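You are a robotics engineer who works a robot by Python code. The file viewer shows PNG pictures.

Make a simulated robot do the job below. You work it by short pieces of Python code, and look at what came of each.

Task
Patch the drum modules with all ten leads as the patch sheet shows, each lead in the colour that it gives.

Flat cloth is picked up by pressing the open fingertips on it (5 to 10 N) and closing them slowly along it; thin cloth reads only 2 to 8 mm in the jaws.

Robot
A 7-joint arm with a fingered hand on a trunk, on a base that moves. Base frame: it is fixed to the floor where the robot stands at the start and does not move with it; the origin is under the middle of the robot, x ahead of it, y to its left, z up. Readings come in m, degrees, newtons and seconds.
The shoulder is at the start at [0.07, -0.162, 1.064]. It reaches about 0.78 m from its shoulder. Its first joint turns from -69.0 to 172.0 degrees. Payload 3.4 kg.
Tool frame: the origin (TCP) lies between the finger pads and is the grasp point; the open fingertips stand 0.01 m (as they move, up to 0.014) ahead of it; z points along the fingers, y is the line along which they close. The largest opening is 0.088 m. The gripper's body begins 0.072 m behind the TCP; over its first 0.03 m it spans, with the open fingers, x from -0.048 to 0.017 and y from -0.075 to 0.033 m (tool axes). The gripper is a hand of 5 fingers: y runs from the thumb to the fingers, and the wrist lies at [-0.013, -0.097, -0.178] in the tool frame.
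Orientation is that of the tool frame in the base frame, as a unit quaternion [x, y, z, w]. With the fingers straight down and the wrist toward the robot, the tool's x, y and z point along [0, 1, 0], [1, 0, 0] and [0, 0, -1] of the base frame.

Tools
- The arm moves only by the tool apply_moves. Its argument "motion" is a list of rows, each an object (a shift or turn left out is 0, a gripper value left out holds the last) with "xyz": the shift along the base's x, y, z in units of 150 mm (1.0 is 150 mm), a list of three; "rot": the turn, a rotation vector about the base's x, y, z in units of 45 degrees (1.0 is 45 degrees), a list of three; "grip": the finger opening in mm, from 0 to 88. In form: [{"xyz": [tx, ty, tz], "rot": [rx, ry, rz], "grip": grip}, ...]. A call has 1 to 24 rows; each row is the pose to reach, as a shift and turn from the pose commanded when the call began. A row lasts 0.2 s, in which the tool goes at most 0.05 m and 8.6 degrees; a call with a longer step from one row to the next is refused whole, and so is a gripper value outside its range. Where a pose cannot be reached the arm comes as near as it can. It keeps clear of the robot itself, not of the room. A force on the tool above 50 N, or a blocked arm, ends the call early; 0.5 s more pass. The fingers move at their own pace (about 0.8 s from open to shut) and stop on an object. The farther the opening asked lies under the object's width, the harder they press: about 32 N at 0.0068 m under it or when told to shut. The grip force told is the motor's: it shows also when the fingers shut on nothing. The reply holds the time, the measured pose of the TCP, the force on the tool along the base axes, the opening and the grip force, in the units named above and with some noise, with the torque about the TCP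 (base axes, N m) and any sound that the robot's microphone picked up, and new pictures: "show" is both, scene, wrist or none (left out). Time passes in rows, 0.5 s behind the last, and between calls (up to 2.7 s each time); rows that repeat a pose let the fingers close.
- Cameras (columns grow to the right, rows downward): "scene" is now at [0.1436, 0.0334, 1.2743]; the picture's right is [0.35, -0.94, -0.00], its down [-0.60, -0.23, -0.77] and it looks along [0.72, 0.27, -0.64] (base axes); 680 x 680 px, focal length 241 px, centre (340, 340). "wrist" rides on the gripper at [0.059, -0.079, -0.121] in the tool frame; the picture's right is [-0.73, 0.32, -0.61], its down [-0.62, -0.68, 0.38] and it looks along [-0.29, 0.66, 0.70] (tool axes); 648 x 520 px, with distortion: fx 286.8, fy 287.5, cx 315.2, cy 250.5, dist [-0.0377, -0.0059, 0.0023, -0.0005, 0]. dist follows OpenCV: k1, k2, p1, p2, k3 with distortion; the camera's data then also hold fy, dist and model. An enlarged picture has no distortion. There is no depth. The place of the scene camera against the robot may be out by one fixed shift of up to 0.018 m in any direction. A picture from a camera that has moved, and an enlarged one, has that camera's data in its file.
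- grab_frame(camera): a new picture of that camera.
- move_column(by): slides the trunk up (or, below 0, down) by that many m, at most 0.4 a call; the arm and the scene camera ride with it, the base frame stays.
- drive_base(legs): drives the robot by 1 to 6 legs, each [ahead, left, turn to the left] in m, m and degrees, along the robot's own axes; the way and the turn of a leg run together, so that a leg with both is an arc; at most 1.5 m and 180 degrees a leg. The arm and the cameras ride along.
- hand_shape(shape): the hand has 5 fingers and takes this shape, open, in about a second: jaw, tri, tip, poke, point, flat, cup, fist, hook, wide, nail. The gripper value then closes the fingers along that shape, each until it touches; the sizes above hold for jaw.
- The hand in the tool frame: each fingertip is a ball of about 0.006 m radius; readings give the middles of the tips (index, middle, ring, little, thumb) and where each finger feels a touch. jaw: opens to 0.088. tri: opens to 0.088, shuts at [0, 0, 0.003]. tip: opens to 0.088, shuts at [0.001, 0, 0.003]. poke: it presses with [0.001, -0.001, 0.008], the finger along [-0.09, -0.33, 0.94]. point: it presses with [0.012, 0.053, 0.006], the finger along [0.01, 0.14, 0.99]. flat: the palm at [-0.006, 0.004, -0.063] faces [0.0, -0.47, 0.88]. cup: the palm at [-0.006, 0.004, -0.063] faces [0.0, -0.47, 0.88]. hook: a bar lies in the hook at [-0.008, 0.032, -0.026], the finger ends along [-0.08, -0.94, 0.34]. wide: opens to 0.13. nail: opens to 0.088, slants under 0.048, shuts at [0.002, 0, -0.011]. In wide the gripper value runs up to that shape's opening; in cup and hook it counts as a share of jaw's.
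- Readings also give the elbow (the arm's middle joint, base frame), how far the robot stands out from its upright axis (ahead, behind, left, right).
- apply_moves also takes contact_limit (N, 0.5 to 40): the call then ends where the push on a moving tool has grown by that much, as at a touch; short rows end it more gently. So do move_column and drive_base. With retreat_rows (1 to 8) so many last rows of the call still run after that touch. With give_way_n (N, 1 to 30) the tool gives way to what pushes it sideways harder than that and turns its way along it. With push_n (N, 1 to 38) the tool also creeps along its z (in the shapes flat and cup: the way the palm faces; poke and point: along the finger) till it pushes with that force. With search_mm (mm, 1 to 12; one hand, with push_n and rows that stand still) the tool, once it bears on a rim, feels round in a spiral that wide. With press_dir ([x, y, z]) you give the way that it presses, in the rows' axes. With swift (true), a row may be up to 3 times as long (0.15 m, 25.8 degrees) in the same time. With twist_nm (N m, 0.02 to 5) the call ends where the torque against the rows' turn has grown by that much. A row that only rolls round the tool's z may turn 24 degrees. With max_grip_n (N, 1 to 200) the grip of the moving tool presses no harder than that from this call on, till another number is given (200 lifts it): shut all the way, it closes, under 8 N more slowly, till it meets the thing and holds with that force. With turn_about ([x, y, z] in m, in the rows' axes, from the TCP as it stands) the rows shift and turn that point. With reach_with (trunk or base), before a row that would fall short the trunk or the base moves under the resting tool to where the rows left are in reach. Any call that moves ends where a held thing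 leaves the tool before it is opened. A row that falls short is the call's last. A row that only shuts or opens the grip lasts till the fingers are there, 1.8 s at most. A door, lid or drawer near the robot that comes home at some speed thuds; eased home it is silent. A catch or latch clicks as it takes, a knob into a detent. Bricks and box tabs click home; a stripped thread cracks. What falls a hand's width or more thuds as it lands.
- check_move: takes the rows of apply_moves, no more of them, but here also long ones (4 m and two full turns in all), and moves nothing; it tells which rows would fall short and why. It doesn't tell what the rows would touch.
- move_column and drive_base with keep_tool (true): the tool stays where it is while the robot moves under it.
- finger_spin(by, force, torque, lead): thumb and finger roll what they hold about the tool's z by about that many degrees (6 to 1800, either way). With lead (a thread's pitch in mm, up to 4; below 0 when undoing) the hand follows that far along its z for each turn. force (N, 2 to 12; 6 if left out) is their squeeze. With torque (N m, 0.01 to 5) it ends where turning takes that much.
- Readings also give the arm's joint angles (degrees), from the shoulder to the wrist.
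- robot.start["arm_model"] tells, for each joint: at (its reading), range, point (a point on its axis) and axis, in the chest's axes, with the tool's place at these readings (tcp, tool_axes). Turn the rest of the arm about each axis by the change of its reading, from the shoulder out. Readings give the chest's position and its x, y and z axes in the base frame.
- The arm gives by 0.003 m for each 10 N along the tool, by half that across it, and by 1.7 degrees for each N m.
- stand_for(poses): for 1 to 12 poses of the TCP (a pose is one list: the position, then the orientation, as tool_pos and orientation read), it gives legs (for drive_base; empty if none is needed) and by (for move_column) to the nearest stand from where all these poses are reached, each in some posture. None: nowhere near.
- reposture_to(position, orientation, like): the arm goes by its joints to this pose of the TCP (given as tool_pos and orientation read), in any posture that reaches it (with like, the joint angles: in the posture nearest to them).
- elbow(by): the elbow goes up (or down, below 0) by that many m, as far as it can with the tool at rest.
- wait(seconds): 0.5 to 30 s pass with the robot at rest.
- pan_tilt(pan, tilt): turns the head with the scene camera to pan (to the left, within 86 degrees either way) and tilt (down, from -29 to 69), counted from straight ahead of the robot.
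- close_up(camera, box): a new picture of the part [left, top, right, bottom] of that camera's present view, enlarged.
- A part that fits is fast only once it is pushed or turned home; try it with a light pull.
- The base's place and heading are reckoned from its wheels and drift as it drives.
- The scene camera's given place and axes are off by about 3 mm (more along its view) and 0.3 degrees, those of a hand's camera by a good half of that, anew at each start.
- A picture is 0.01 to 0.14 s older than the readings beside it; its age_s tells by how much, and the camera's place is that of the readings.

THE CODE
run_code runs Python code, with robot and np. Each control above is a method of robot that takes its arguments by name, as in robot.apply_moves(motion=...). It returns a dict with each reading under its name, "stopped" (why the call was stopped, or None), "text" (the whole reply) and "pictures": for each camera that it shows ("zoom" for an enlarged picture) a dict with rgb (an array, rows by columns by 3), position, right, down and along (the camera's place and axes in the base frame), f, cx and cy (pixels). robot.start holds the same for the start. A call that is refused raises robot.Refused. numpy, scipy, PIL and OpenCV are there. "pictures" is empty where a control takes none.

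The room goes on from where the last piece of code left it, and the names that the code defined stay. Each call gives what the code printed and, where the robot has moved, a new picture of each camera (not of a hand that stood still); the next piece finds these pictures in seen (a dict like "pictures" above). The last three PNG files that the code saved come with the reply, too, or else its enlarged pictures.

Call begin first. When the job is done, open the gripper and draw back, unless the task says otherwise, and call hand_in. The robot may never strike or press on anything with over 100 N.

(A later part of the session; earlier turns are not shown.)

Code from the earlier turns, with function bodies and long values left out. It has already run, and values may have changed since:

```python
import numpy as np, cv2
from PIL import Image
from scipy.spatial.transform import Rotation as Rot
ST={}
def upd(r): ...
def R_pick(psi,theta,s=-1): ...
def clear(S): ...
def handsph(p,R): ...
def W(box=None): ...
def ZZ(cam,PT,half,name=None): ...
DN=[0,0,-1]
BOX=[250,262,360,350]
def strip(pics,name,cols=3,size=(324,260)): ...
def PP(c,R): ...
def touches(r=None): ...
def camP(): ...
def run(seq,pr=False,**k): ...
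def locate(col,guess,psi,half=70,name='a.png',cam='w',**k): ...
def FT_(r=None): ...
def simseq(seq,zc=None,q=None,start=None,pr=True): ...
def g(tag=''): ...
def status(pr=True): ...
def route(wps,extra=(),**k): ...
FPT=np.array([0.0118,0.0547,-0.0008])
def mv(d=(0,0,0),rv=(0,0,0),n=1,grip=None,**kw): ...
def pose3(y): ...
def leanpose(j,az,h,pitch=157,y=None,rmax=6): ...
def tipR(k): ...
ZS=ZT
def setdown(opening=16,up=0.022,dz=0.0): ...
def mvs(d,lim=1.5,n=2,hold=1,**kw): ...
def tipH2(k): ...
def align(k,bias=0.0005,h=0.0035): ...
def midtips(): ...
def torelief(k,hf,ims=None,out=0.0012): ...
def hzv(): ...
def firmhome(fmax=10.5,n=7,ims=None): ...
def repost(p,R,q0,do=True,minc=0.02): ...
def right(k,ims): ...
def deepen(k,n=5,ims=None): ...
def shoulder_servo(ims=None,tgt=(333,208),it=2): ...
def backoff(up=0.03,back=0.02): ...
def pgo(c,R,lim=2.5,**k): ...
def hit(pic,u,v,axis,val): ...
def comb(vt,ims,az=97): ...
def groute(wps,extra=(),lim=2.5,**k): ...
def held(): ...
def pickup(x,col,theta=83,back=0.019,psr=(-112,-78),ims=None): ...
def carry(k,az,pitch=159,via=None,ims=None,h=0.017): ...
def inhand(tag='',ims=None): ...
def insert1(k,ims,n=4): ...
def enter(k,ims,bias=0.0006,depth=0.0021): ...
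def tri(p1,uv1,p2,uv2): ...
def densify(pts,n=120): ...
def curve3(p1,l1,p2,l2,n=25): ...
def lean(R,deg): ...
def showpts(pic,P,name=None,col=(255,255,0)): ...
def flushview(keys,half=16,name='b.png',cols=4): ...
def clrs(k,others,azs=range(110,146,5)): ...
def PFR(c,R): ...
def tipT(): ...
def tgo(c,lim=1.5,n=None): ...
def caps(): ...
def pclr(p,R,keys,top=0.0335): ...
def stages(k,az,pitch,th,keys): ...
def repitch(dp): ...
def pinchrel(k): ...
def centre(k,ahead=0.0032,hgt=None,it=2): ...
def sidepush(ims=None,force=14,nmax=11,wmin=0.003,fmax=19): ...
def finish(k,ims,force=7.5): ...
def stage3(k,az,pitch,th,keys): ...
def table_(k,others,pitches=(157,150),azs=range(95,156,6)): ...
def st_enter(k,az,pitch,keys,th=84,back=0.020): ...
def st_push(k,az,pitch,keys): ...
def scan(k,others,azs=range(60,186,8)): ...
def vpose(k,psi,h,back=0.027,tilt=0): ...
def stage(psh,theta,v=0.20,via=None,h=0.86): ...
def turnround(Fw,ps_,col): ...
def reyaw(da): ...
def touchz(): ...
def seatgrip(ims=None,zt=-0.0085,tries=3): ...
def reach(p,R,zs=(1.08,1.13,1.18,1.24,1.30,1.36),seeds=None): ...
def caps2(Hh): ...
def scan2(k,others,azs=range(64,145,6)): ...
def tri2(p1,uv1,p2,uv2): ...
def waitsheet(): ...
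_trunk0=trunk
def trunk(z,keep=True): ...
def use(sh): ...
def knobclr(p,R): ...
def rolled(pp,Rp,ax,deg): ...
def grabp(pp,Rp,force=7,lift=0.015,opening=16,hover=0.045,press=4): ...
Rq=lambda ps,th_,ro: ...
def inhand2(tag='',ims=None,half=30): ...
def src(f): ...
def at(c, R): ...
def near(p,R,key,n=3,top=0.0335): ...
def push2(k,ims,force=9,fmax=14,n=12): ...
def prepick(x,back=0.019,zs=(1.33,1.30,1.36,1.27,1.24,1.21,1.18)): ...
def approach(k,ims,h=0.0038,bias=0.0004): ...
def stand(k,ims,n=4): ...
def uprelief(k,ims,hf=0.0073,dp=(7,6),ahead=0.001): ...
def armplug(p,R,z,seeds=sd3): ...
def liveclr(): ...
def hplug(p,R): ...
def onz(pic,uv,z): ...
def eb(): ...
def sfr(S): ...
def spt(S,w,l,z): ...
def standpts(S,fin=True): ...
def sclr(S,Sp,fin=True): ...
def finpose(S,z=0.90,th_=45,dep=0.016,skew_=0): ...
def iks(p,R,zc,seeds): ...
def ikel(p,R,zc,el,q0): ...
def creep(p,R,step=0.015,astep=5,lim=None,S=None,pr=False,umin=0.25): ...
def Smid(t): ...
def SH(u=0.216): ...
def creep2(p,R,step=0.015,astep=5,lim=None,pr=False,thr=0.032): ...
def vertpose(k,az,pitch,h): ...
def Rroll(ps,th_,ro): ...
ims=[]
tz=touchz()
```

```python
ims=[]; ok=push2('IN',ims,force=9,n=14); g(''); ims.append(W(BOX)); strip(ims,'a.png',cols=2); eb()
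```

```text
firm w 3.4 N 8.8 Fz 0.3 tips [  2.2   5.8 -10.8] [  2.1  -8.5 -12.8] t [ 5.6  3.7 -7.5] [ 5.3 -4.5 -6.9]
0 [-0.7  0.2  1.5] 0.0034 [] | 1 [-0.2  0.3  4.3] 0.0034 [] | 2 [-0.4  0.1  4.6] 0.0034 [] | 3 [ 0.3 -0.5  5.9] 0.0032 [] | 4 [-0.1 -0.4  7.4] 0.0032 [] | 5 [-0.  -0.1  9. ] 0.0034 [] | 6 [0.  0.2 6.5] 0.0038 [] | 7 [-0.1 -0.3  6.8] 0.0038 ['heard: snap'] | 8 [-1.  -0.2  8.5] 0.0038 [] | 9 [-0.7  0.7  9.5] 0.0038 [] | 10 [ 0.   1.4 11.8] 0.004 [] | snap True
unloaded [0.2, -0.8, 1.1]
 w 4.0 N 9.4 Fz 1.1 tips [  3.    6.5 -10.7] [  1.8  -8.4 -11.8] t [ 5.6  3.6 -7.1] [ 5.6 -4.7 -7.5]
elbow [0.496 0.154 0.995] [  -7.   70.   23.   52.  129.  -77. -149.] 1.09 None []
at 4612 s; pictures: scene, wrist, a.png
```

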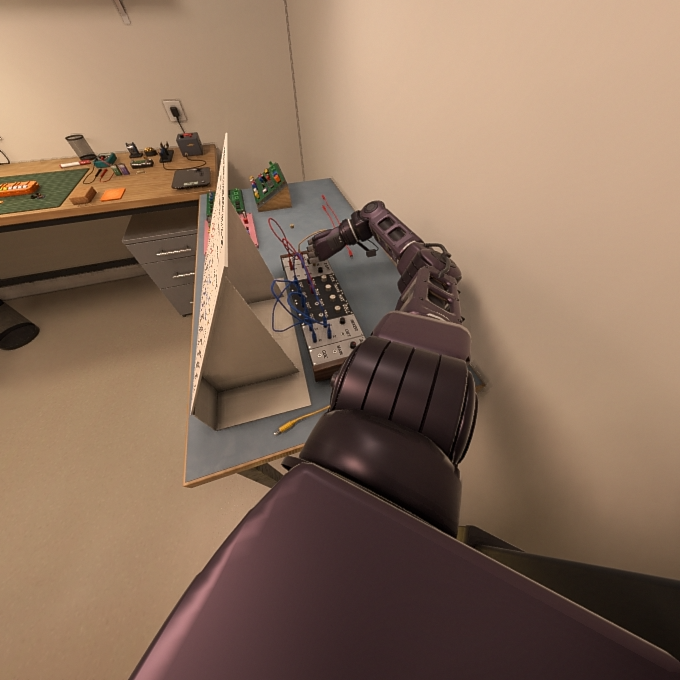

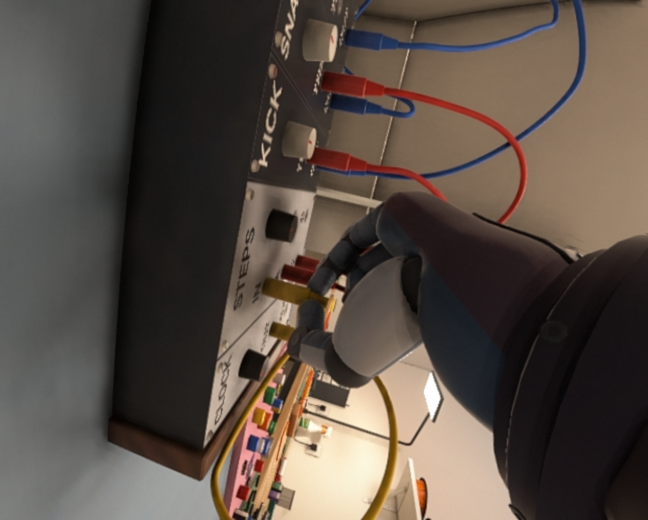

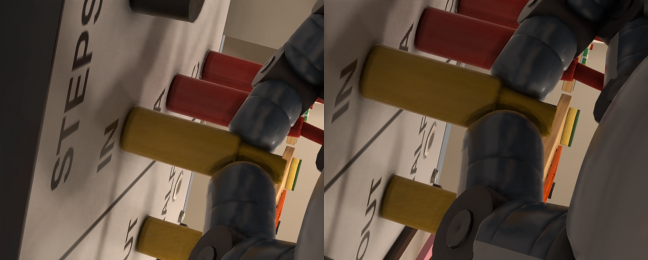

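```python
r=mv(grip=15,n=4,max_grip_n=5); g('open'); hz=hzv()
r=mv(-hz*0.012+[0,0,0.004],n=3,contact_limit=2); print(FT_().round(1),r['stopped'])
r=mv(-hz*0.02+[0,0,0.012],n=4,contact_limit=2); print(FT_().round(1),r['stopped'])
r=mv(-hz*0.015+[-0.008,-0.012,0.02],n=4,contact_limit=2); print(FT_().round(1),r['stopped']); eb(); status()
Image.fromarray(ZZ('h',[0.38,0.50,0.87],50)['rgb']).save('a.png')
```

```text
open w 15.9 N 0.0 Fz 0.8 tips [ 1.9 14.6 -9.7] [  1.8 -14.9 -10.5] t None None
[ 0.2  0.5 -0.1] None
[-0.2  0.9 -1. ] None
[elbow] [-0.5 -0.7 -0.3] None
elbow [0.533 0.107 0.975] [ -28.   62.   54.   72.  119.  -81. -136.] 1.091 None []
TCP [0.363 0.417 0.903] zc 1.09 J [ -28.   62.   54.   72.  119.  -81. -136.] arm {'wall': 0.014} hand {}
at 4619 s; pictures: scene, wrist, a.png
```

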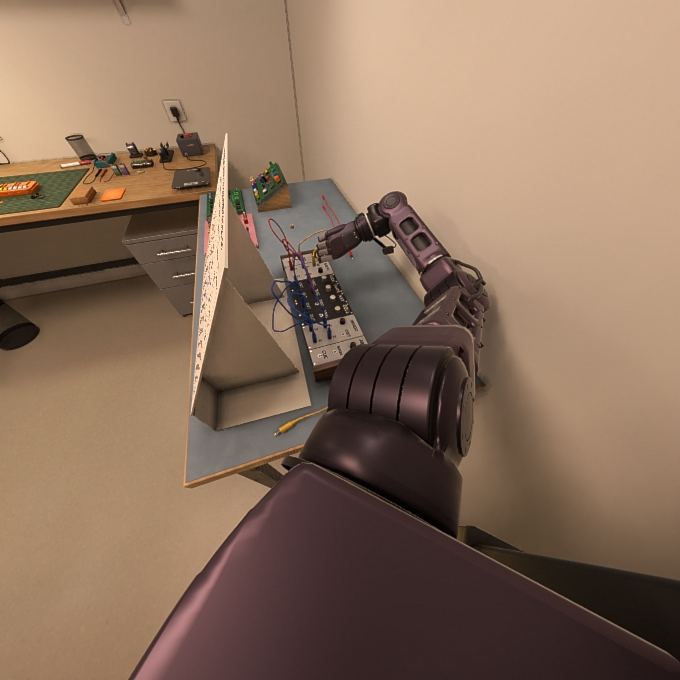

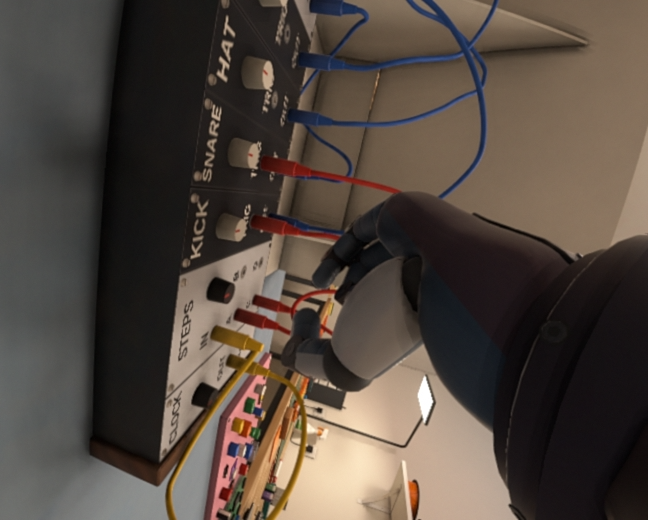

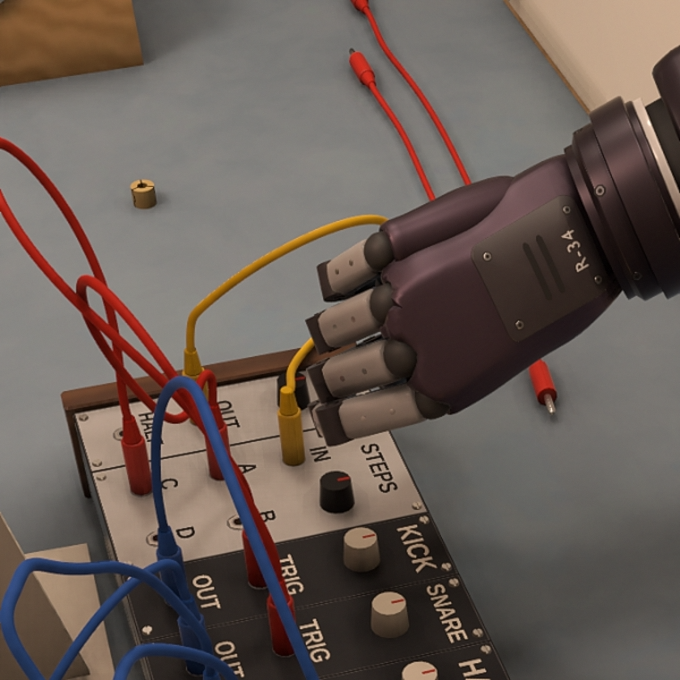

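```python
route([PP([0.39,0.39,0.935],R_pick(-75,130,1))],step=0.02,astep=5,contact_limit=3); eb()
wps=[PP([0.43,0.36,0.93],R_pick(-100,112,1)),PP([0.45,0.36,0.92],R_pick(-140,98,1)),PP([0.49,0.43,0.89],R_pick(180,88,1))]
route(wps,step=0.025,astep=6,contact_limit=3); eb()
X,q=locate('r',(0.485,0.524),-93,half=50); X4,q=locate('r',(0.511,0.622),-90,half=40,name='b.png')
```

```text
plan2 ['.', ('z', 1.23), '.', ('z', 1.37), '.'] margin 0.014 t 3.4
TCP [0.387 0.398 0.928] zc 1.37 J [ -11.   40.   42.   57.   91.  -67. -140.] arm {} hand {}
elbow [0.467 0.069 1.142] [ -11.   40.   42.   57.   91.  -67. -140.] 1.37 None []
plan2 ['.', '.', '.'] margin 0.062 t 3.5
TCP [0.49  0.431 0.881] zc 1.37 J [  7.  34.  64.  46.  28. -47. -31.] arm {} hand {}
elbow [0.407 0.1   1.131] [  7.  34.  64.  46.  28. -47. -31.] 1.37 None []
plug [  0.4859   0.5261 -97.5269] fit 0.85 217
plug [  0.5136   0.6243 -89.4753] fit 0.83 203
at 4653 s; pictures: scene, wrist, a.png, b.png
```

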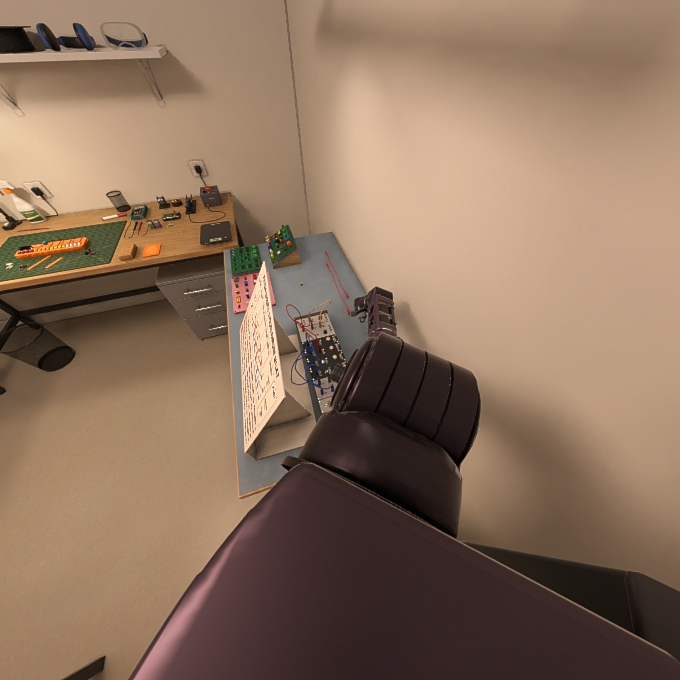

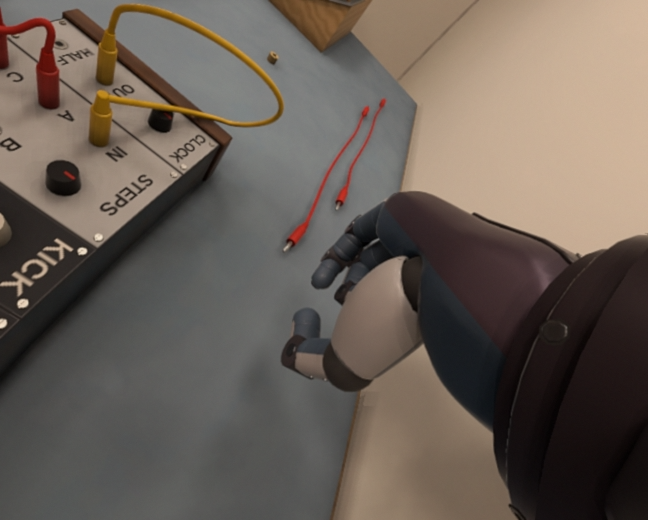

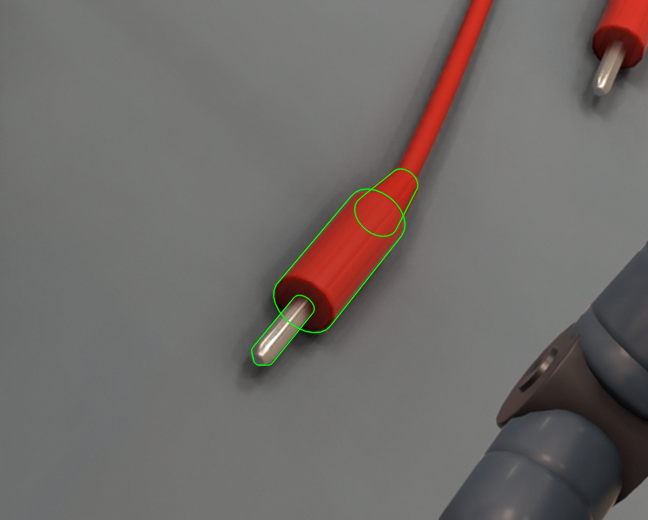

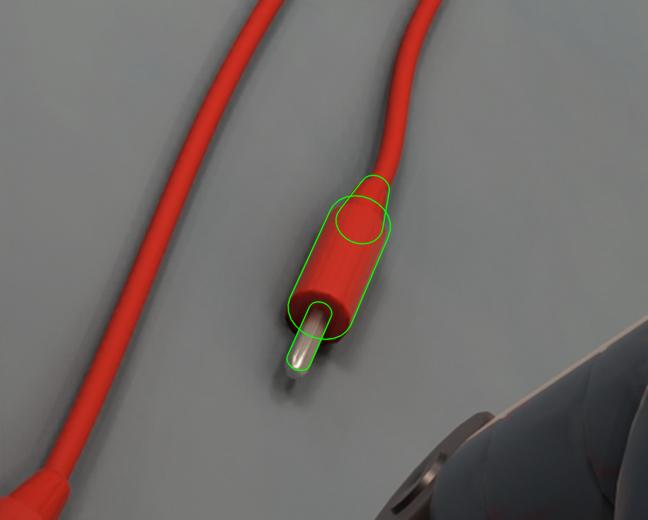

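```python
sdF=[[-4,60,30,50,23,-50,-8],[20,70,0,40,60,-40,-40],[-20,70,40,40,0,-30,0]]
for ps in (175,185,195,205):
    for ro in (0,8):
        R=Rroll(ps,83,ro); p,_=PP([0.478,0.551,ZS+0.004],R); print(ps,ro,[(x[0],x[1],x[2],x[3]) for x in reach(p,R,zs=(1.08,1.11,1.14),seeds=sdF)])
Rs=Rroll(180,85,6)
for c in ([0.508,0.52,ZS+0.0075],[0.464,0.53,ZS+0.0075]):
    print(reach(*PP(c,Rs),zs=(1.11,1.14,1.17),seeds=sdF), clear(handsph(*PP(c,Rs))))
```

```text
175 0 [(1.08, 0.078, 23, -51)]
175 8 [(1.08, 0.07, 42, -43), (1.11, 0.077, 35, -43), (1.14, 0.08, 24, -35)]
185 0 []
185 8 [(1.08, 0.059, 29, -51), (1.11, 0.059, 11, -44)]
195 0 []
195 8 []
205 0 []
205 8 []
[(1.11, 0.045, 43, -52), (1.14, 0.045, 36, -47), (1.17, 0.045, 24, -41)] {'wall': 0.033, 'table': 0.0, 'case': 0.077, 'sheet': 0.223, 'lamp': 0.683}
[(1.11, 0.076, 48, -49), (1.14, 0.082, 42, -45), (1.17, 0.085, 33, -36)] {'wall': 0.077, 'table': 0.0, 'case': 0.055, 'sheet': 0.179, 'lamp': 0.683}
at 4653 s; pictures: none, as the robot has not moved
```

```python
mv(grip=0,n=4,max_grip_n=4)
seq=[PP([0.50,0.46,0.865],Rs),('z',1.24),PP([0.507,0.505,0.845],Rs),('z',1.12),PP([0.506,0.519,0.825],Rs)]
print(simseq(seq+[PP([0.506,0.519,0.806],Rs),PP([0.463,0.533,0.806],Rs)]))
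run(seq,step=0.02,contact_limit=3); eb(); print(camP())
```

```text
[0.501 0.462 0.854] [  9.  46.  25.  17.  88. -27. -53.] err 0.0418 arm {} hand {}
z 1.24 [-33.  64.  23.  60.  73. -25.  12.] err 0.0088 {'wall': 0.011}
[0.508 0.507 0.834] [ 14.  55.  39.  24.  56. -39. -33.] err 0.0000 arm {'wall': 0.022} hand {}
z 1.12 [ -6.  59.  47.  56.  51. -57.  -6.] err 0.0000 {'wall': 0.042}
[0.507 0.521 0.814] [  2.  60.  40.  46.  53. -52. -11.] err 0.0000 arm {'wall': 0.047} hand {'table': 0.018}
[0.507 0.521 0.795] [  4.  59.  38.  43.  53. -50. -14.] err 0.0000 arm {'wall': 0.047} hand {'table': -0.001}
[0.464 0.535 0.795] [ 10.  57.  31.  45.  48. -50.  -6.] err 0.0000 arm {} hand {'table': -0.001}
False
[0.501 0.462 0.854] [  9.  46.  25.  17.  88. -27. -53.] err 0.0418 arm {} hand {}
z 1.24 [-33.  64.  23.  60.  73. -25.  12.] err 0.0088 {'wall': 0.011}
Traceback (most recent call last):
  File "code668", line 4, in <module>
    run(seq,step=0.02,contact_limit=3); eb(); print(camP())
    ~~~^^^^^^^^^^^^^^^^^^^^^^^^^^^^^^^
  File "code112", line 24, in run
    if not simseq(seq,pr=pr): raise RuntimeError('path check failed')
                              ^^^^^^^^^^^^^^^^^^^^^^^^^^^^^^^^^^^^^^^
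RuntimeError: path check failed
at 4655 s; pictures: scene, wrist
```

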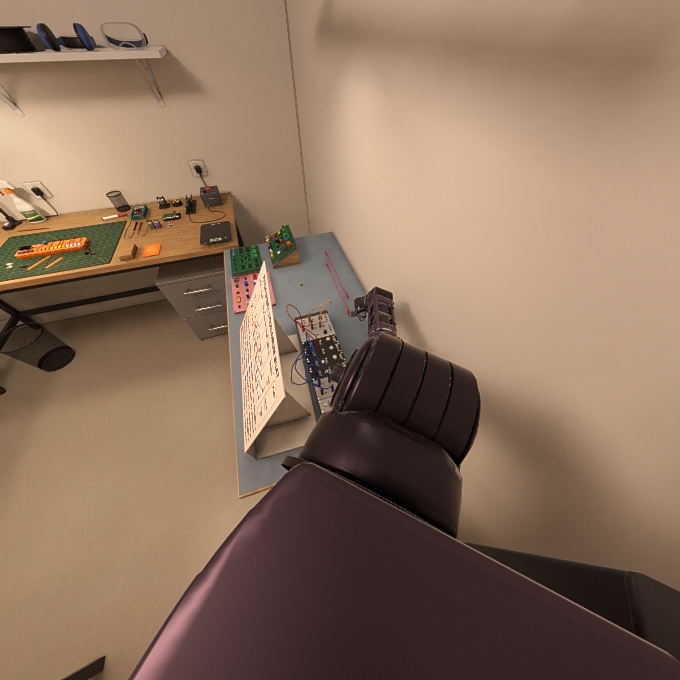

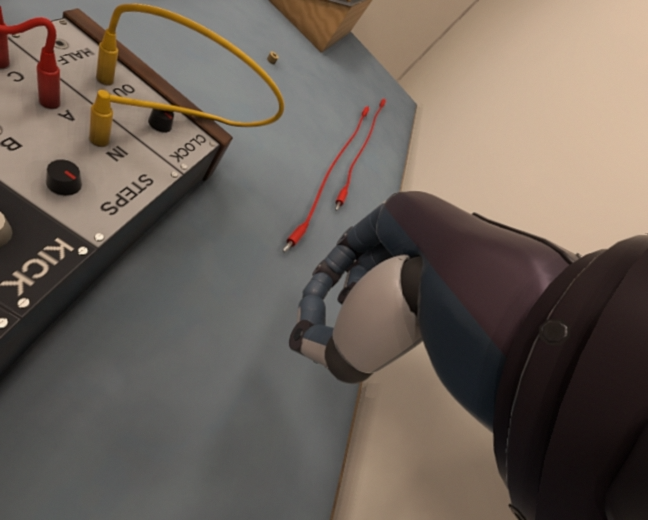

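```python
seq=[('z',1.25),PP([0.50,0.47,0.865],Rs),('z',1.12),PP([0.506,0.519,0.825],Rs)]
print(simseq(seq+[PP([0.506,0.519,0.806],Rs),PP([0.463,0.533,0.806],Rs)]))
run(seq,step=0.02,contact_limit=3); eb(); print(camP())
```

```text
z 1.25 [  4.  34.  65.  74.  24. -72. -18.] err 0.0000 {}
[0.501 0.472 0.854] [  9.  39.  66.  54.  30. -56. -28.] err 0.0000 arm {'wall': 0.053} hand {}
z 1.12 [  9.  45.  66.  73.  28. -78. -17.] err 0.0000 {'wall': 0.053, 'table': 0.055, 'case': 0.019}
[0.507 0.521 0.814] [ 18.  52.  58.  46.  29. -62. -24.] err 0.0000 arm {'wall': 0.047, 'case': 0.031} hand {'table': 0.018}
[0.507 0.521 0.795] [ 19.  52.  58.  43.  29. -58. -26.] err 0.0000 arm {'wall': 0.047, 'case': 0.052} hand {'table': -0.001}
[0.464 0.535 0.795] [ 23.  49.  52.  45.  25. -58. -20.] err 0.0000 arm {'case': 0.041} hand {'table': -0.001}
False
z 1.12 [  9.  45.  66.  73.  28. -78. -17.] err 0.0000 {'wall': 0.053, 'table': 0.055, 'case': 0.019}
Traceback (most recent call last):
  File "code669", line 3, in <module>
    run(seq,step=0.02,contact_limit=3); eb(); print(camP())
    ~~~^^^^^^^^^^^^^^^^^^^^^^^^^^^^^^^
  File "code112", line 24, in run
    if not simseq(seq,pr=pr): raise RuntimeError('path check failed')
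                              ^^^^^^^^^^^^^^^^^^^^^^^^^^^^^^^^^^^^^^^
RuntimeError: path check failed
at 4655 s; pictures: none, as the robot has not moved
```

```python
run([('z',1.25),PP([0.50,0.47,0.865],Rs)],step=0.02,contact_limit=3); upd(robot.elbow(by=0.02)); eb()
seq=[PP([0.505,0.50,0.845],Rs),('z',1.13),PP([0.506,0.519,0.825],Rs)]
print(simseq(seq+[PP([0.506,0.519,0.806],Rs),PP([0.463,0.533,0.806],Rs)]))
```

```text
TCP [0.498 0.474 0.853] zc 1.25 J [  9.  39.  66.  54.  30. -56. -29.] arm {} hand {}
elbow [0.461 0.105 1.045] [ -3.  45.  50.  54.  45. -48. -16.] 1.251 None []
[0.506 0.502 0.834] [ 14.  53.  44.  24.  52. -39. -35.] err 0.0000 arm {'wall': 0.048} hand {}
z 1.13 [ -3.  55.  50.  58.  46. -59.  -8.] err 0.0000 {'wall': 0.047}
[0.507 0.521 0.814] [  6.  58.  43.  44.  48. -53. -15.] err 0.0000 arm {'wall': 0.047} hand {'table': 0.018}
[0.507 0.521 0.795] [  8.  57.  41.  40.  49. -50. -18.] err 0.0000 arm {'wall': 0.047} hand {'table': -0.001}
[0.464 0.535 0.795] [ 14.  55.  35.  43.  43. -50. -11.] err 0.0000 arm {} hand {'table': -0.001}
True
at 4661 s; pictures: scene, wrist
```

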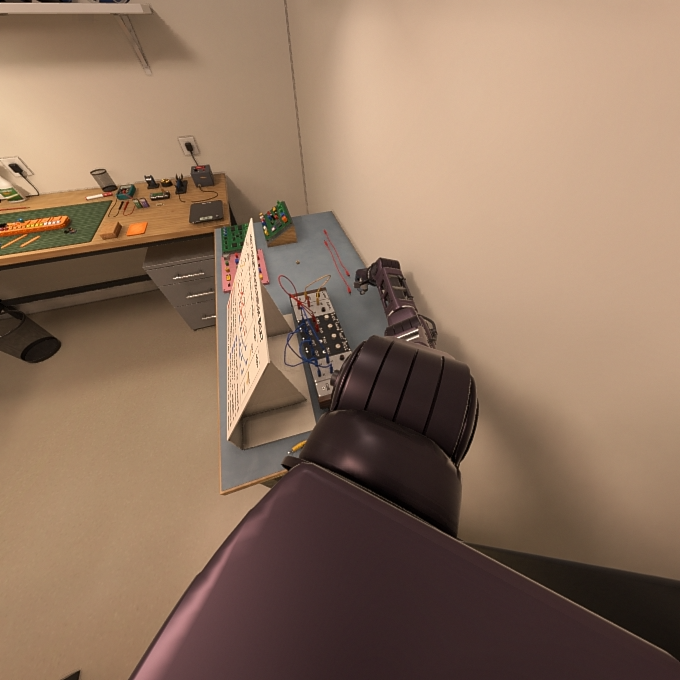

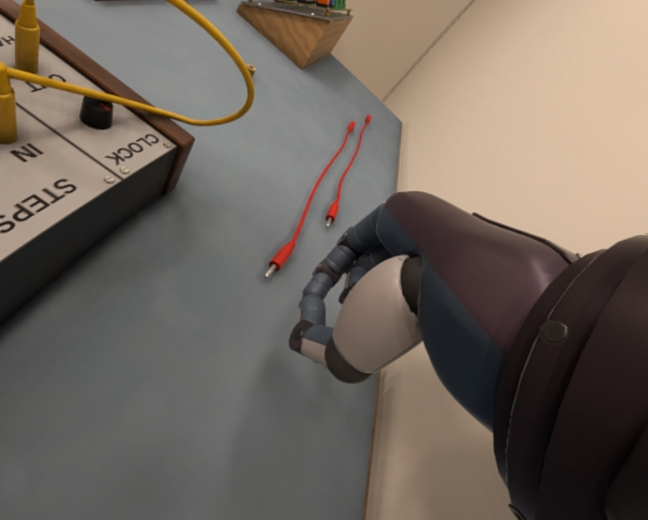

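```python
run([('z',1.19),PP([0.505,0.50,0.845],Rs),('z',1.13),PP([0.506,0.519,0.822],Rs)],step=0.02,contact_limit=3); eb()
X,q=locate('r',X[:2],X[2],half=60)
r=mv([0,0,-0.018],n=6,contact_limit=1.5); print(camP(),FT_().round(1),r['stopped']); r=mv([0,0,0.002],n=2); print(camP(),FT_().round(1))
```

```text
TCP [0.507 0.521 0.809] zc 1.13 J [ 11.  55.  49.  44.  40. -56. -19.] arm {'wall': 0.048} hand {'table': 0.013}
elbow [0.448 0.154 0.978] [ 11.  55.  49.  44.  40. -56. -19.] 1.131 None []
plug [  0.486    0.5262 -97.653 ] fit 0.85 202
[0.5053 0.5213 0.8066] [0.5 0.1 0.7] stopped in row 6: the force on the tool changed by as much as was asked; the commanded pose now lies on the row's line, as far along as the tool got
[0.5058 0.5206 0.8089] [ 0.5 -0.1  0.7]
at 4671 s; pictures: scene, wrist, a.png
```

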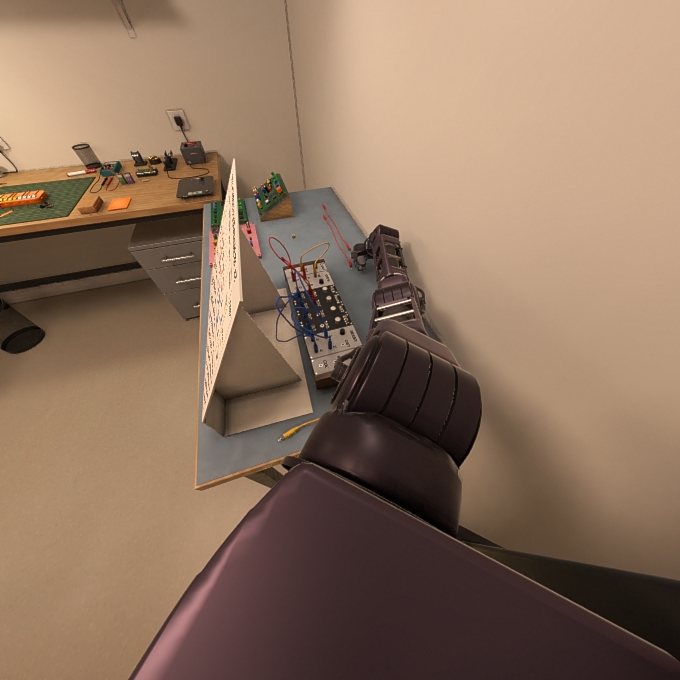

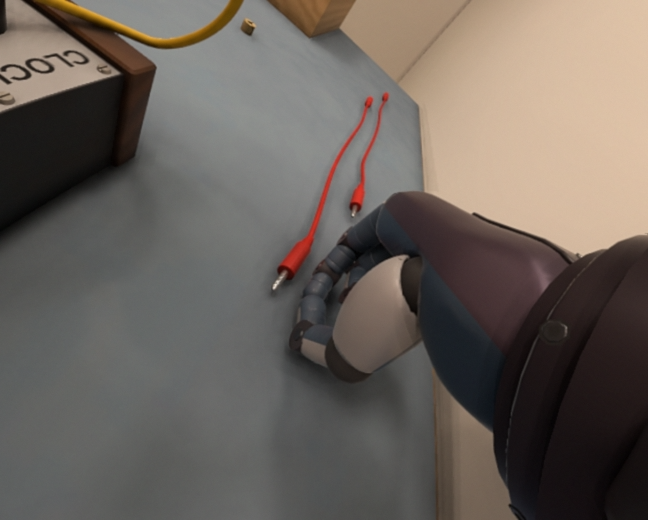

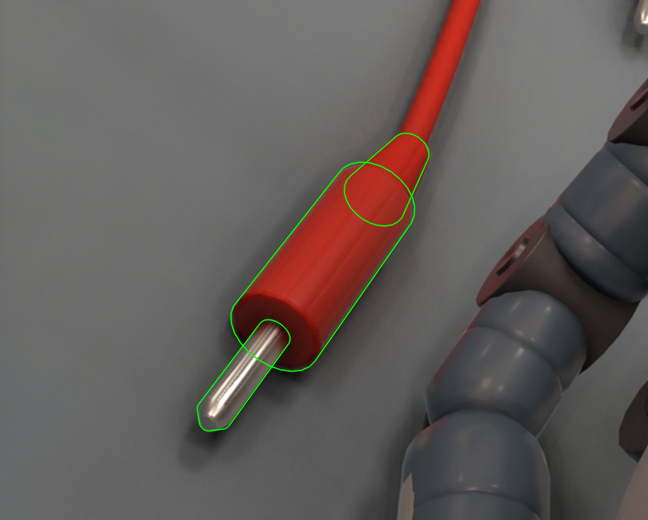

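```python
out=[]; r=mv([-0.004,-0.009,-0.001],n=2)
for d in ([-0.012,0,0],[-0.010,0.002,0],[-0.010,0.005,0]):
    r=mv(d,n=3,contact_limit=2); out.append(W([200,190,380,334])); print(camP(),FT_().round(1))
strip(out,'a.png')
```

```text
[0.4884 0.5122 0.811 ] [ 0.4 -0.8  1.4]
[0.4846 0.5122 0.8092] [-0.  -0.4  0. ]
[0.4746 0.5175 0.808 ] [-0.4 -0.1  0.8]
at 4676 s; pictures: scene, wrist, a.png
```

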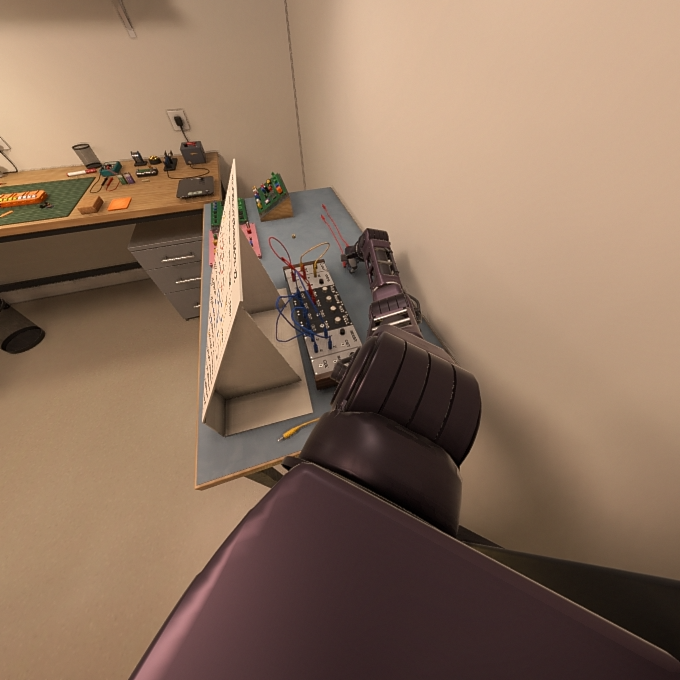

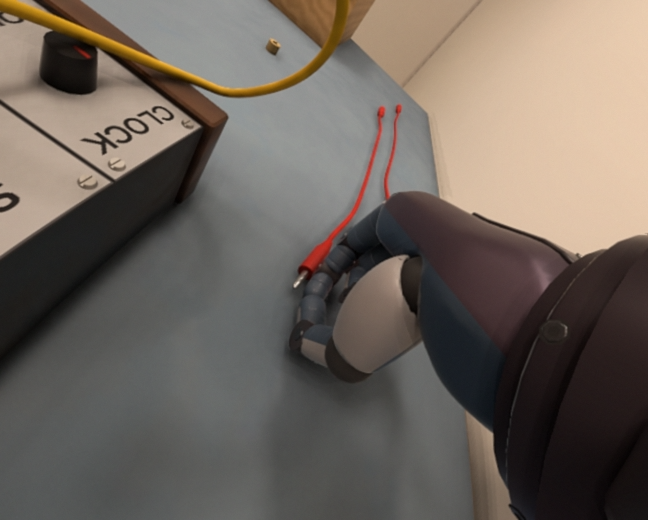

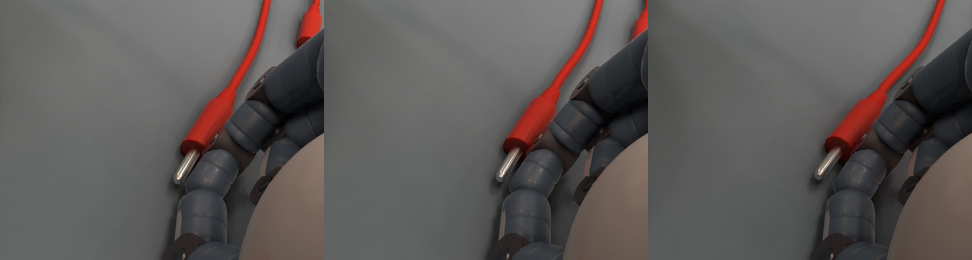

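```python
r=mv([0.008,-0.004,0.004],n=2); r=mv([0.0,-0.01,0.025],n=3)
X,q=locate('r',(0.463,0.527),-100,half=60)
sdR=[[10,50,40,50,0,-50,40],[20,60,20,40,-20,-40,60],[0,50,50,50,10,-60,30]]
def Rrv(ps,th_,ro):  # hand pose leaned about the table's u axis (fingers forward)
    return Rot.from_rotvec([ro,0,0],degrees=True)*R_pick(ps,th_,1)
a_=np.array([np.cos(np.radians(X[2])),np.sin(np.radians(X[2]))]); cb=np.r_[X[:2]-0.012*a_,ZS+0.005]
for ps in (85,95,105,115,125):
    o=[]
    for ro in (5,15,25,32):
        R=Rrv(ps,90,ro); p,_=PP(cb,R); rc=reach(p,R,zs=(1.10,),seeds=sdR); cl=clear(handsph(p,R))
        o.append((ro,rc[0][1:] if rc else None,cl['table'],cl['case']))
    print(ps,o)
```

```text
plug [   0.4663    0.5297 -101.3098] fit 0.87 215
85 [(5, None, -0.002, 0.023), (15, None, -0.002, 0.018), (25, (0.044, 34, -73), -0.002, 0.012), (32, (0.021, 45, -71), -0.004, 0.007)]
95 [(5, None, -0.002, 0.023), (15, (0.043, 21, -70), -0.002, 0.018), (25, (0.026, 44, -71), -0.001, 0.011), (32, (0.003, 52, -68), -0.002, 0.006)]
105 [(5, None, -0.002, 0.025), (15, (0.046, 38, -71), -0.002, 0.019), (25, (0.008, 51, -68), -0.002, 0.012), (32, (-0.01, 57, -64), -0.003, 0.006)]
115 [(5, (0.049, 26, -69), -0.002, 0.027), (15, (0.026, 47, -69), -0.002, 0.021), (25, (-0.003, 57, -64), -0.003, 0.014), (32, (-0.019, 61, -60), -0.004, 0.009)]
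125 [(5, (0.053, 38, -69), -0.002, 0.031), (15, (0.016, 53, -66), -0.003, 0.024), (25, (-0.009, 61, -60), -0.004, 0.017), (32, (-0.022, 64, -54), -0.006, 0.011)]
at 4678 s; pictures: scene, wrist, a.png
```

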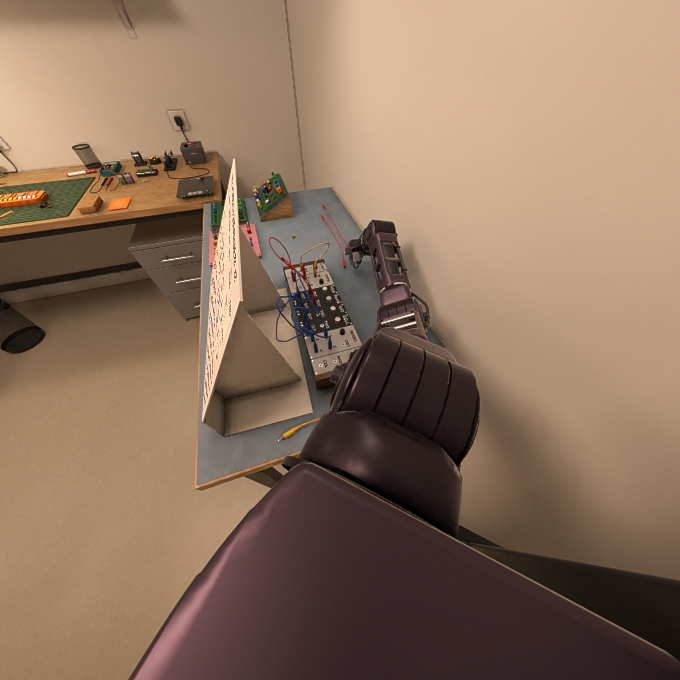

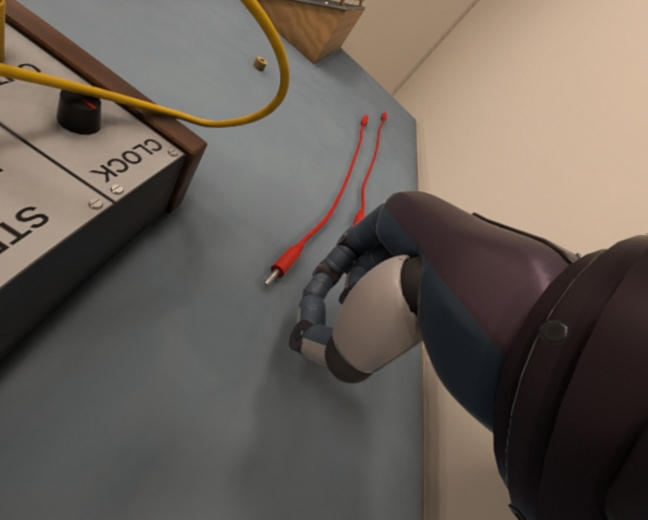

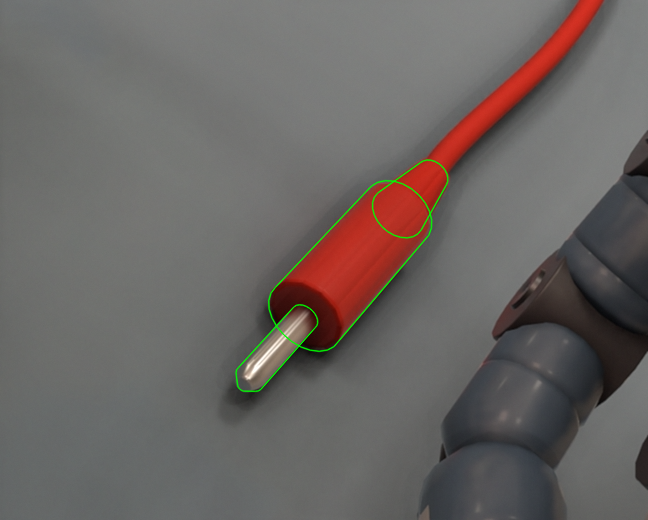

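```python
wz=ZZ('w',[0.495,0.61,0.802],70); Image.fromarray(wz['rgb']).save('a.png')
use('point')
for c in ([0.474,0.57,ZS+0.008],[0.513,0.668,ZS+0.008]):
    for ps,th_,ro in ((-150,108,10),(-160,100,10),(-170,95,12),(180,90,15),(180,90,22),(-160,100,18)):
        R=Rq(ps,th_,ro); p,_=PFR(c,R); rc=reach(p,R,zs=(1.09,),seeds=sdF); cl=clear(handsph(p,R))
        print(c[1],ps,th_,ro,rc[0][1:] if rc else None,cl['table'],cl['case'],cl['wall'],R.apply([0.01,0.14,0.99]).round(2))
use('nail')
```

```text
0.57 -150 108 10 (0.047, 55, -43) 0.001 0.062 0.047 [ 0.19  0.43 -0.88]
0.57 -160 100 10 (0.053, 55, -48) 0.001 0.057 0.05 [ 0.1   0.35 -0.93]
0.57 -170 95 12 (0.056, 60, -49) 0.001 0.046 0.061 [ 0.05  0.35 -0.93]
0.57 180 90 15 (0.054, 65, -45) 0.001 0.036 0.071 [-0.01  0.39 -0.92]
0.57 180 90 22 (0.041, 67, -37) 0.001 0.019 0.071 [-0.01  0.5  -0.87]
0.57 -160 100 18 (0.047, 60, -38) 0.001 0.044 0.05 [ 0.1   0.48 -0.87]
0.668 -150 108 10 None 0.001 0.098 0.008 [ 0.19  0.43 -0.88]
0.668 -160 100 10 None 0.001 0.09 0.011 [ 0.1   0.35 -0.93]
0.668 -170 95 12 None 0.001 0.076 0.022 [ 0.05  0.35 -0.93]
0.668 180 90 15 None 0.001 0.063 0.032 [-0.01  0.39 -0.92]
0.668 180 90 22 None 0.001 0.052 0.032 [-0.01  0.5  -0.87]
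0.668 -160 100 18 None 0.001 0.081 0.011 [ 0.1   0.48 -0.87]
at 4678 s; pictures: a.png
```

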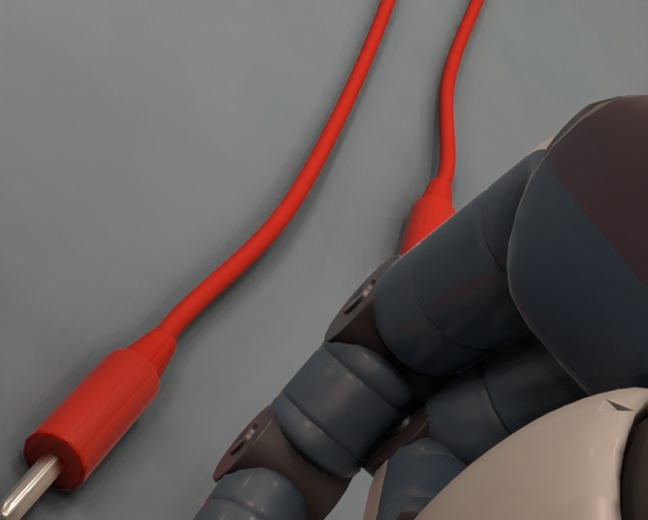

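```python
for p_ in [(170,328),(200,298),(240,263),(290,208),(330,140)]: print(onz(wz,p_,ZS+0.0019).round(4))
for p_ in [(440,200),(446,175),(447,130),(450,80)]: print(onz(wz,p_,ZS+0.0019).round(4))
use('point'); sdG=sdF+[[30,60,40,30,30,-20,-30]]
for c in ([0.513,0.664,ZS+0.008],):
    for ps in (-160,-170,180,170,160):
        for th_ in (90,105):
            o=[]
            for ro in (22,28,34,40):
                R=Rq(ps,th_,ro); p,_=PFR(c,R); rc=reach(p,R,zs=(1.08,),seeds=sdG); cl=clear(handsph(p,R))
                if rc: o.append((ro,rc[0][1:],cl['table'],cl['case'],cl['wall']))
            print(ps,th_,o)
use('nail')
```

```text
[0.474  0.5696 0.8019]
[0.4765 0.5802 0.8019]
[0.4805 0.5946 0.8019]
[0.4853 0.6177 0.8019]
[0.4878 0.6461 0.8019]
[0.5168 0.6559 0.8019]
[0.5166 0.666  0.8019]
[0.5138 0.6823 0.8019]
[0.511  0.7027 0.8019]
-160 90 []
-160 105 []
-170 90 []
-170 105 []
180 90 []
180 105 []
170 90 []
170 105 []
160 90 []
160 105 []
at 4678 s; pictures: none, as the robot has not moved
```

```python
use('point')
for z in (1.08,1.05,1.02):
    for ps,th_,ro in ((170,90,28),(170,95,22),(180,100,22),(165,90,33)):
        best=None
        for v in np.arange(0.63,0.70,0.008):
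            R=Rq(ps,th_,ro); p,_=PFR([0.515,v,ZS+0.009],R); rc=reach(p,R,zs=(z,),seeds=sdG[:1]+sdG[3:])
            if rc: best=(round(v,3),rc[0][1:],clear(handsph(p,R))['table'])
            else: break
        print(z,ps,th_,ro,best)
use('nail'); print(FPT); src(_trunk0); print(ST['r']['text'][:900])
```

```text
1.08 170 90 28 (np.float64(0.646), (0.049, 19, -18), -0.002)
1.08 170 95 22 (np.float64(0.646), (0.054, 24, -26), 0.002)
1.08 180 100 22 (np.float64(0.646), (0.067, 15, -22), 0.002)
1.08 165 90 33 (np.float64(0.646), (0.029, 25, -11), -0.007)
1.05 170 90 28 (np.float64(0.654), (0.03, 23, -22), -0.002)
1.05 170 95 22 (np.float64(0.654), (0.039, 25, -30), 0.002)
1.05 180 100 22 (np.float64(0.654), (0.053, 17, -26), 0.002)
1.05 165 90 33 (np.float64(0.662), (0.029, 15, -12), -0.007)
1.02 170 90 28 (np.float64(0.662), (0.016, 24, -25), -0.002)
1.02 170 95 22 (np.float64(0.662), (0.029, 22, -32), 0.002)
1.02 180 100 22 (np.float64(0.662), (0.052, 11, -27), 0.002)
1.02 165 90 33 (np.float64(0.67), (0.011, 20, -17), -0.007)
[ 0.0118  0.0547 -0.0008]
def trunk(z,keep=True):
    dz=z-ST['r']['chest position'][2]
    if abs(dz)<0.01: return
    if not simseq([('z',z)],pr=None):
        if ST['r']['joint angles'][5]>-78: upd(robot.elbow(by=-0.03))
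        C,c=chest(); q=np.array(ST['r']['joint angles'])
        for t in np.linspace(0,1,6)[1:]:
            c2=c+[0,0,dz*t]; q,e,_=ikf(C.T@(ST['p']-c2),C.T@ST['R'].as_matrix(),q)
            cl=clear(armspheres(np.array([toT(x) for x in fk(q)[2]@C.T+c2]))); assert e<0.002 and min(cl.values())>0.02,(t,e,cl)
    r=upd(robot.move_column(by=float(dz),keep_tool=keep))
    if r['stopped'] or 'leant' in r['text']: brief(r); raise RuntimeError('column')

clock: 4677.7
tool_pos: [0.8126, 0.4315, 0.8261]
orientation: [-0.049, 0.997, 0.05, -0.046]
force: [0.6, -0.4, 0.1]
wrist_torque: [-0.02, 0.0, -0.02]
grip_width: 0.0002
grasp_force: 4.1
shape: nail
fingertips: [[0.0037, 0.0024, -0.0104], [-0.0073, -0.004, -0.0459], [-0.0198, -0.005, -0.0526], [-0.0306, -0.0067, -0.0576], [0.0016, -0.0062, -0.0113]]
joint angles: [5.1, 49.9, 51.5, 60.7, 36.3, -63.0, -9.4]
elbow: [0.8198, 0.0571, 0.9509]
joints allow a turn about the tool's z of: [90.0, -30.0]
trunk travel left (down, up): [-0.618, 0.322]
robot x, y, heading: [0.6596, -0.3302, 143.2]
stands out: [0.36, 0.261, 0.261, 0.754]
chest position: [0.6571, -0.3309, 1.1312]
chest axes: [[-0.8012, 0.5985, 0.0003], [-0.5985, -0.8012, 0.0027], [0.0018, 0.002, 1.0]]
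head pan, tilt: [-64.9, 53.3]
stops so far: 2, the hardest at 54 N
at 4678 s; pictures: none, as the robot has not moved
```

```python
route([PP([0.49,0.50,0.865],Rs)],step=0.02,contact_limit=3)
upd(robot.hand_shape(shape='point')); use('point'); print(ST['r']['fingertips'][0]); eb()
Rf=Rq(-165,98,10); tg=np.array([0.4748,0.573,ZS+0.0038+0.006])
route([PFR(tg+[0,0,0.03],Rf)],extra=[PFR(tg-[0,0,0.003],Rf)],step=0.015,contact_limit=2); eb()
tgo(tg+[0,0,0.008]); z=ZZ('w',tg,45); hh=ZZ('h',tg,18); Image.fromarray(showpts(z,[tipT(),tipT()*[1,1,0]+[0,0,ZS+0.0038]])).save('a.png'); Image.fromarray(hh['rgb']).save('b.png')
```

```text
plan2 ['.'] margin 0.063 t 0.5
TCP [0.492 0.501 0.856] zc 1.13 J [  4.  52.  54.  63.  38. -67.  -9.] arm {} hand {}
[0.0117, 0.0545, -0.001]
elbow [0.465 0.137 0.963] [  4.  52.  54.  63.  38. -67.  -9.] 1.131 None []
plan2 ['.'] margin 0.059 t 1.0
TCP [0.5   0.524 0.833] zc 1.13 J [  4.  53.  47.  57.  40. -54. -28.] arm {} hand {}
elbow [0.461 0.139 0.966] [  4.  53.  47.  57.  40. -54. -28.] 1.131 None []
[0.4761 0.5725 0.8186] [-0.2 -1.  -0.1] None none
at 4685 s; pictures: scene, wrist, a.png, b.png
```

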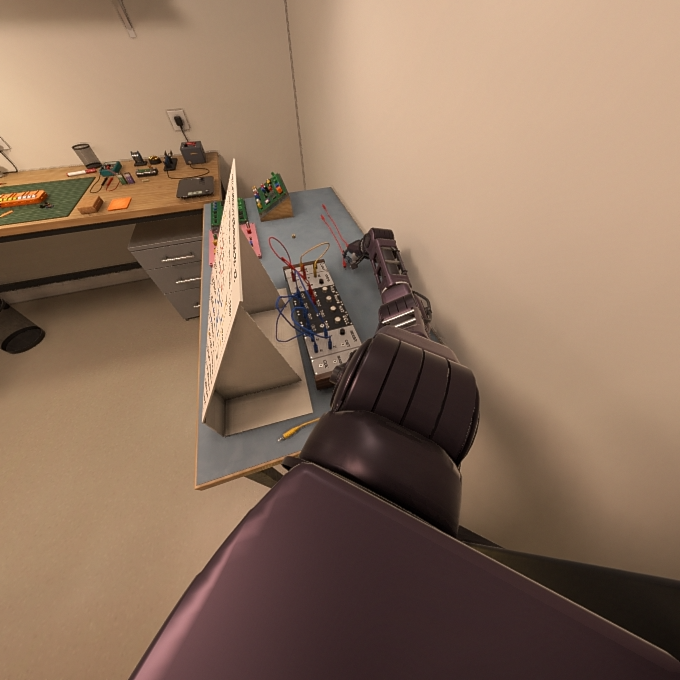

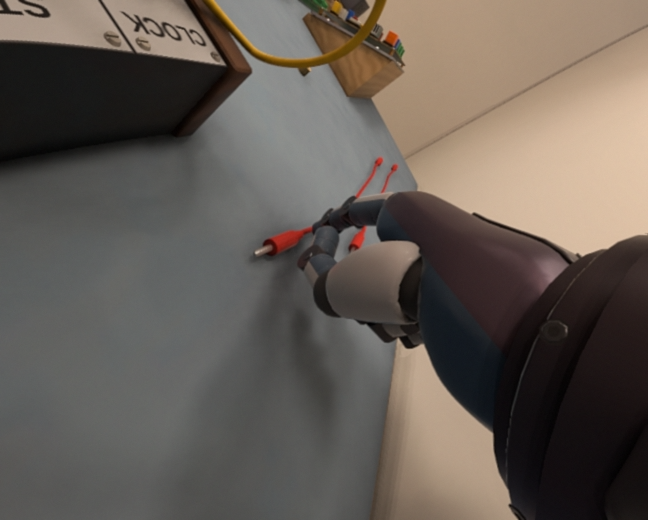

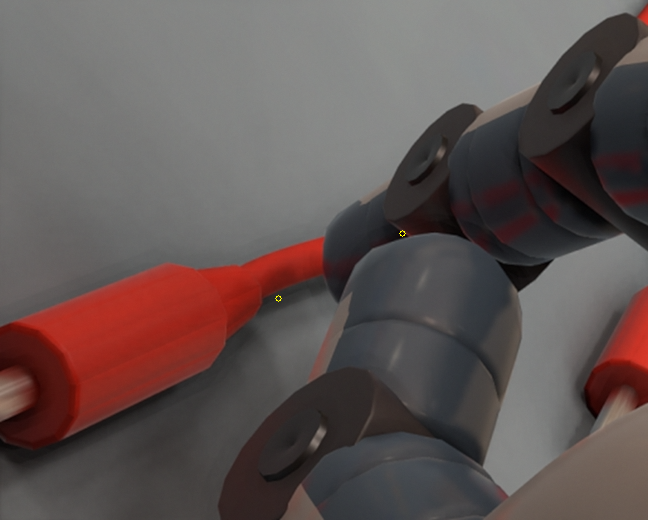

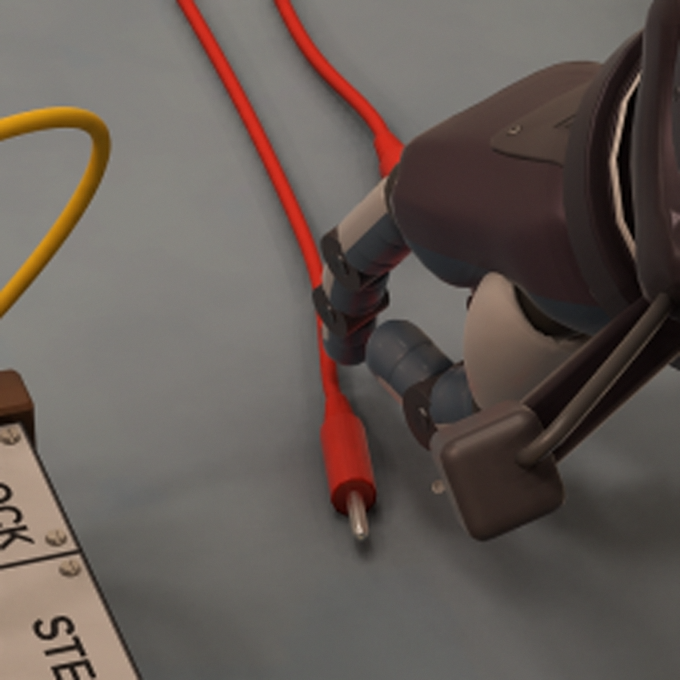

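```python
cp=onz(z,(285,268),ZS+0.0019); print(cp,tipT())
t0=tipT(); mvs([cp[0]-t0[0],cp[1]-t0[1]+0.001,-0.002],lim=1.5); print(tipT())
t0=tipT(); mvs([cp[0]-t0[0],0,-0.002],lim=1.5); print(tipT())
r=mv([0,0,-0.006],n=4,contact_limit=1.5); print(tipT(),FT_().round(1),touches())
r=mv(n=3,push_n=3,press_dir=DN); print(tipT(),FT_().round(1),touches()); out=[ZZ('h',tipT(),18)]
r=mv([-0.001,-0.02,0],n=5,push_n=3,press_dir=DN); print(tipT(),FT_().round(1),touches()); out.append(ZZ('h',tipT(),18)); strip(out,'a.png',cols=2)
```

```text
[0.475  0.5798 0.8019] [0.4761 0.5725 0.8186]
[0.474  0.5827 0.8167]
[0.475  0.581  0.8151]
[0.4745 0.5829 0.8105] [-0.1 -0.2  1. ] none
[0.4751 0.5809 0.8085] [ 0.5 -0.4  3.2] none
[0.4738 0.561  0.8078] [-0.2  2.3  4.2] none
at 4690 s; pictures: scene, wrist, a.png
```

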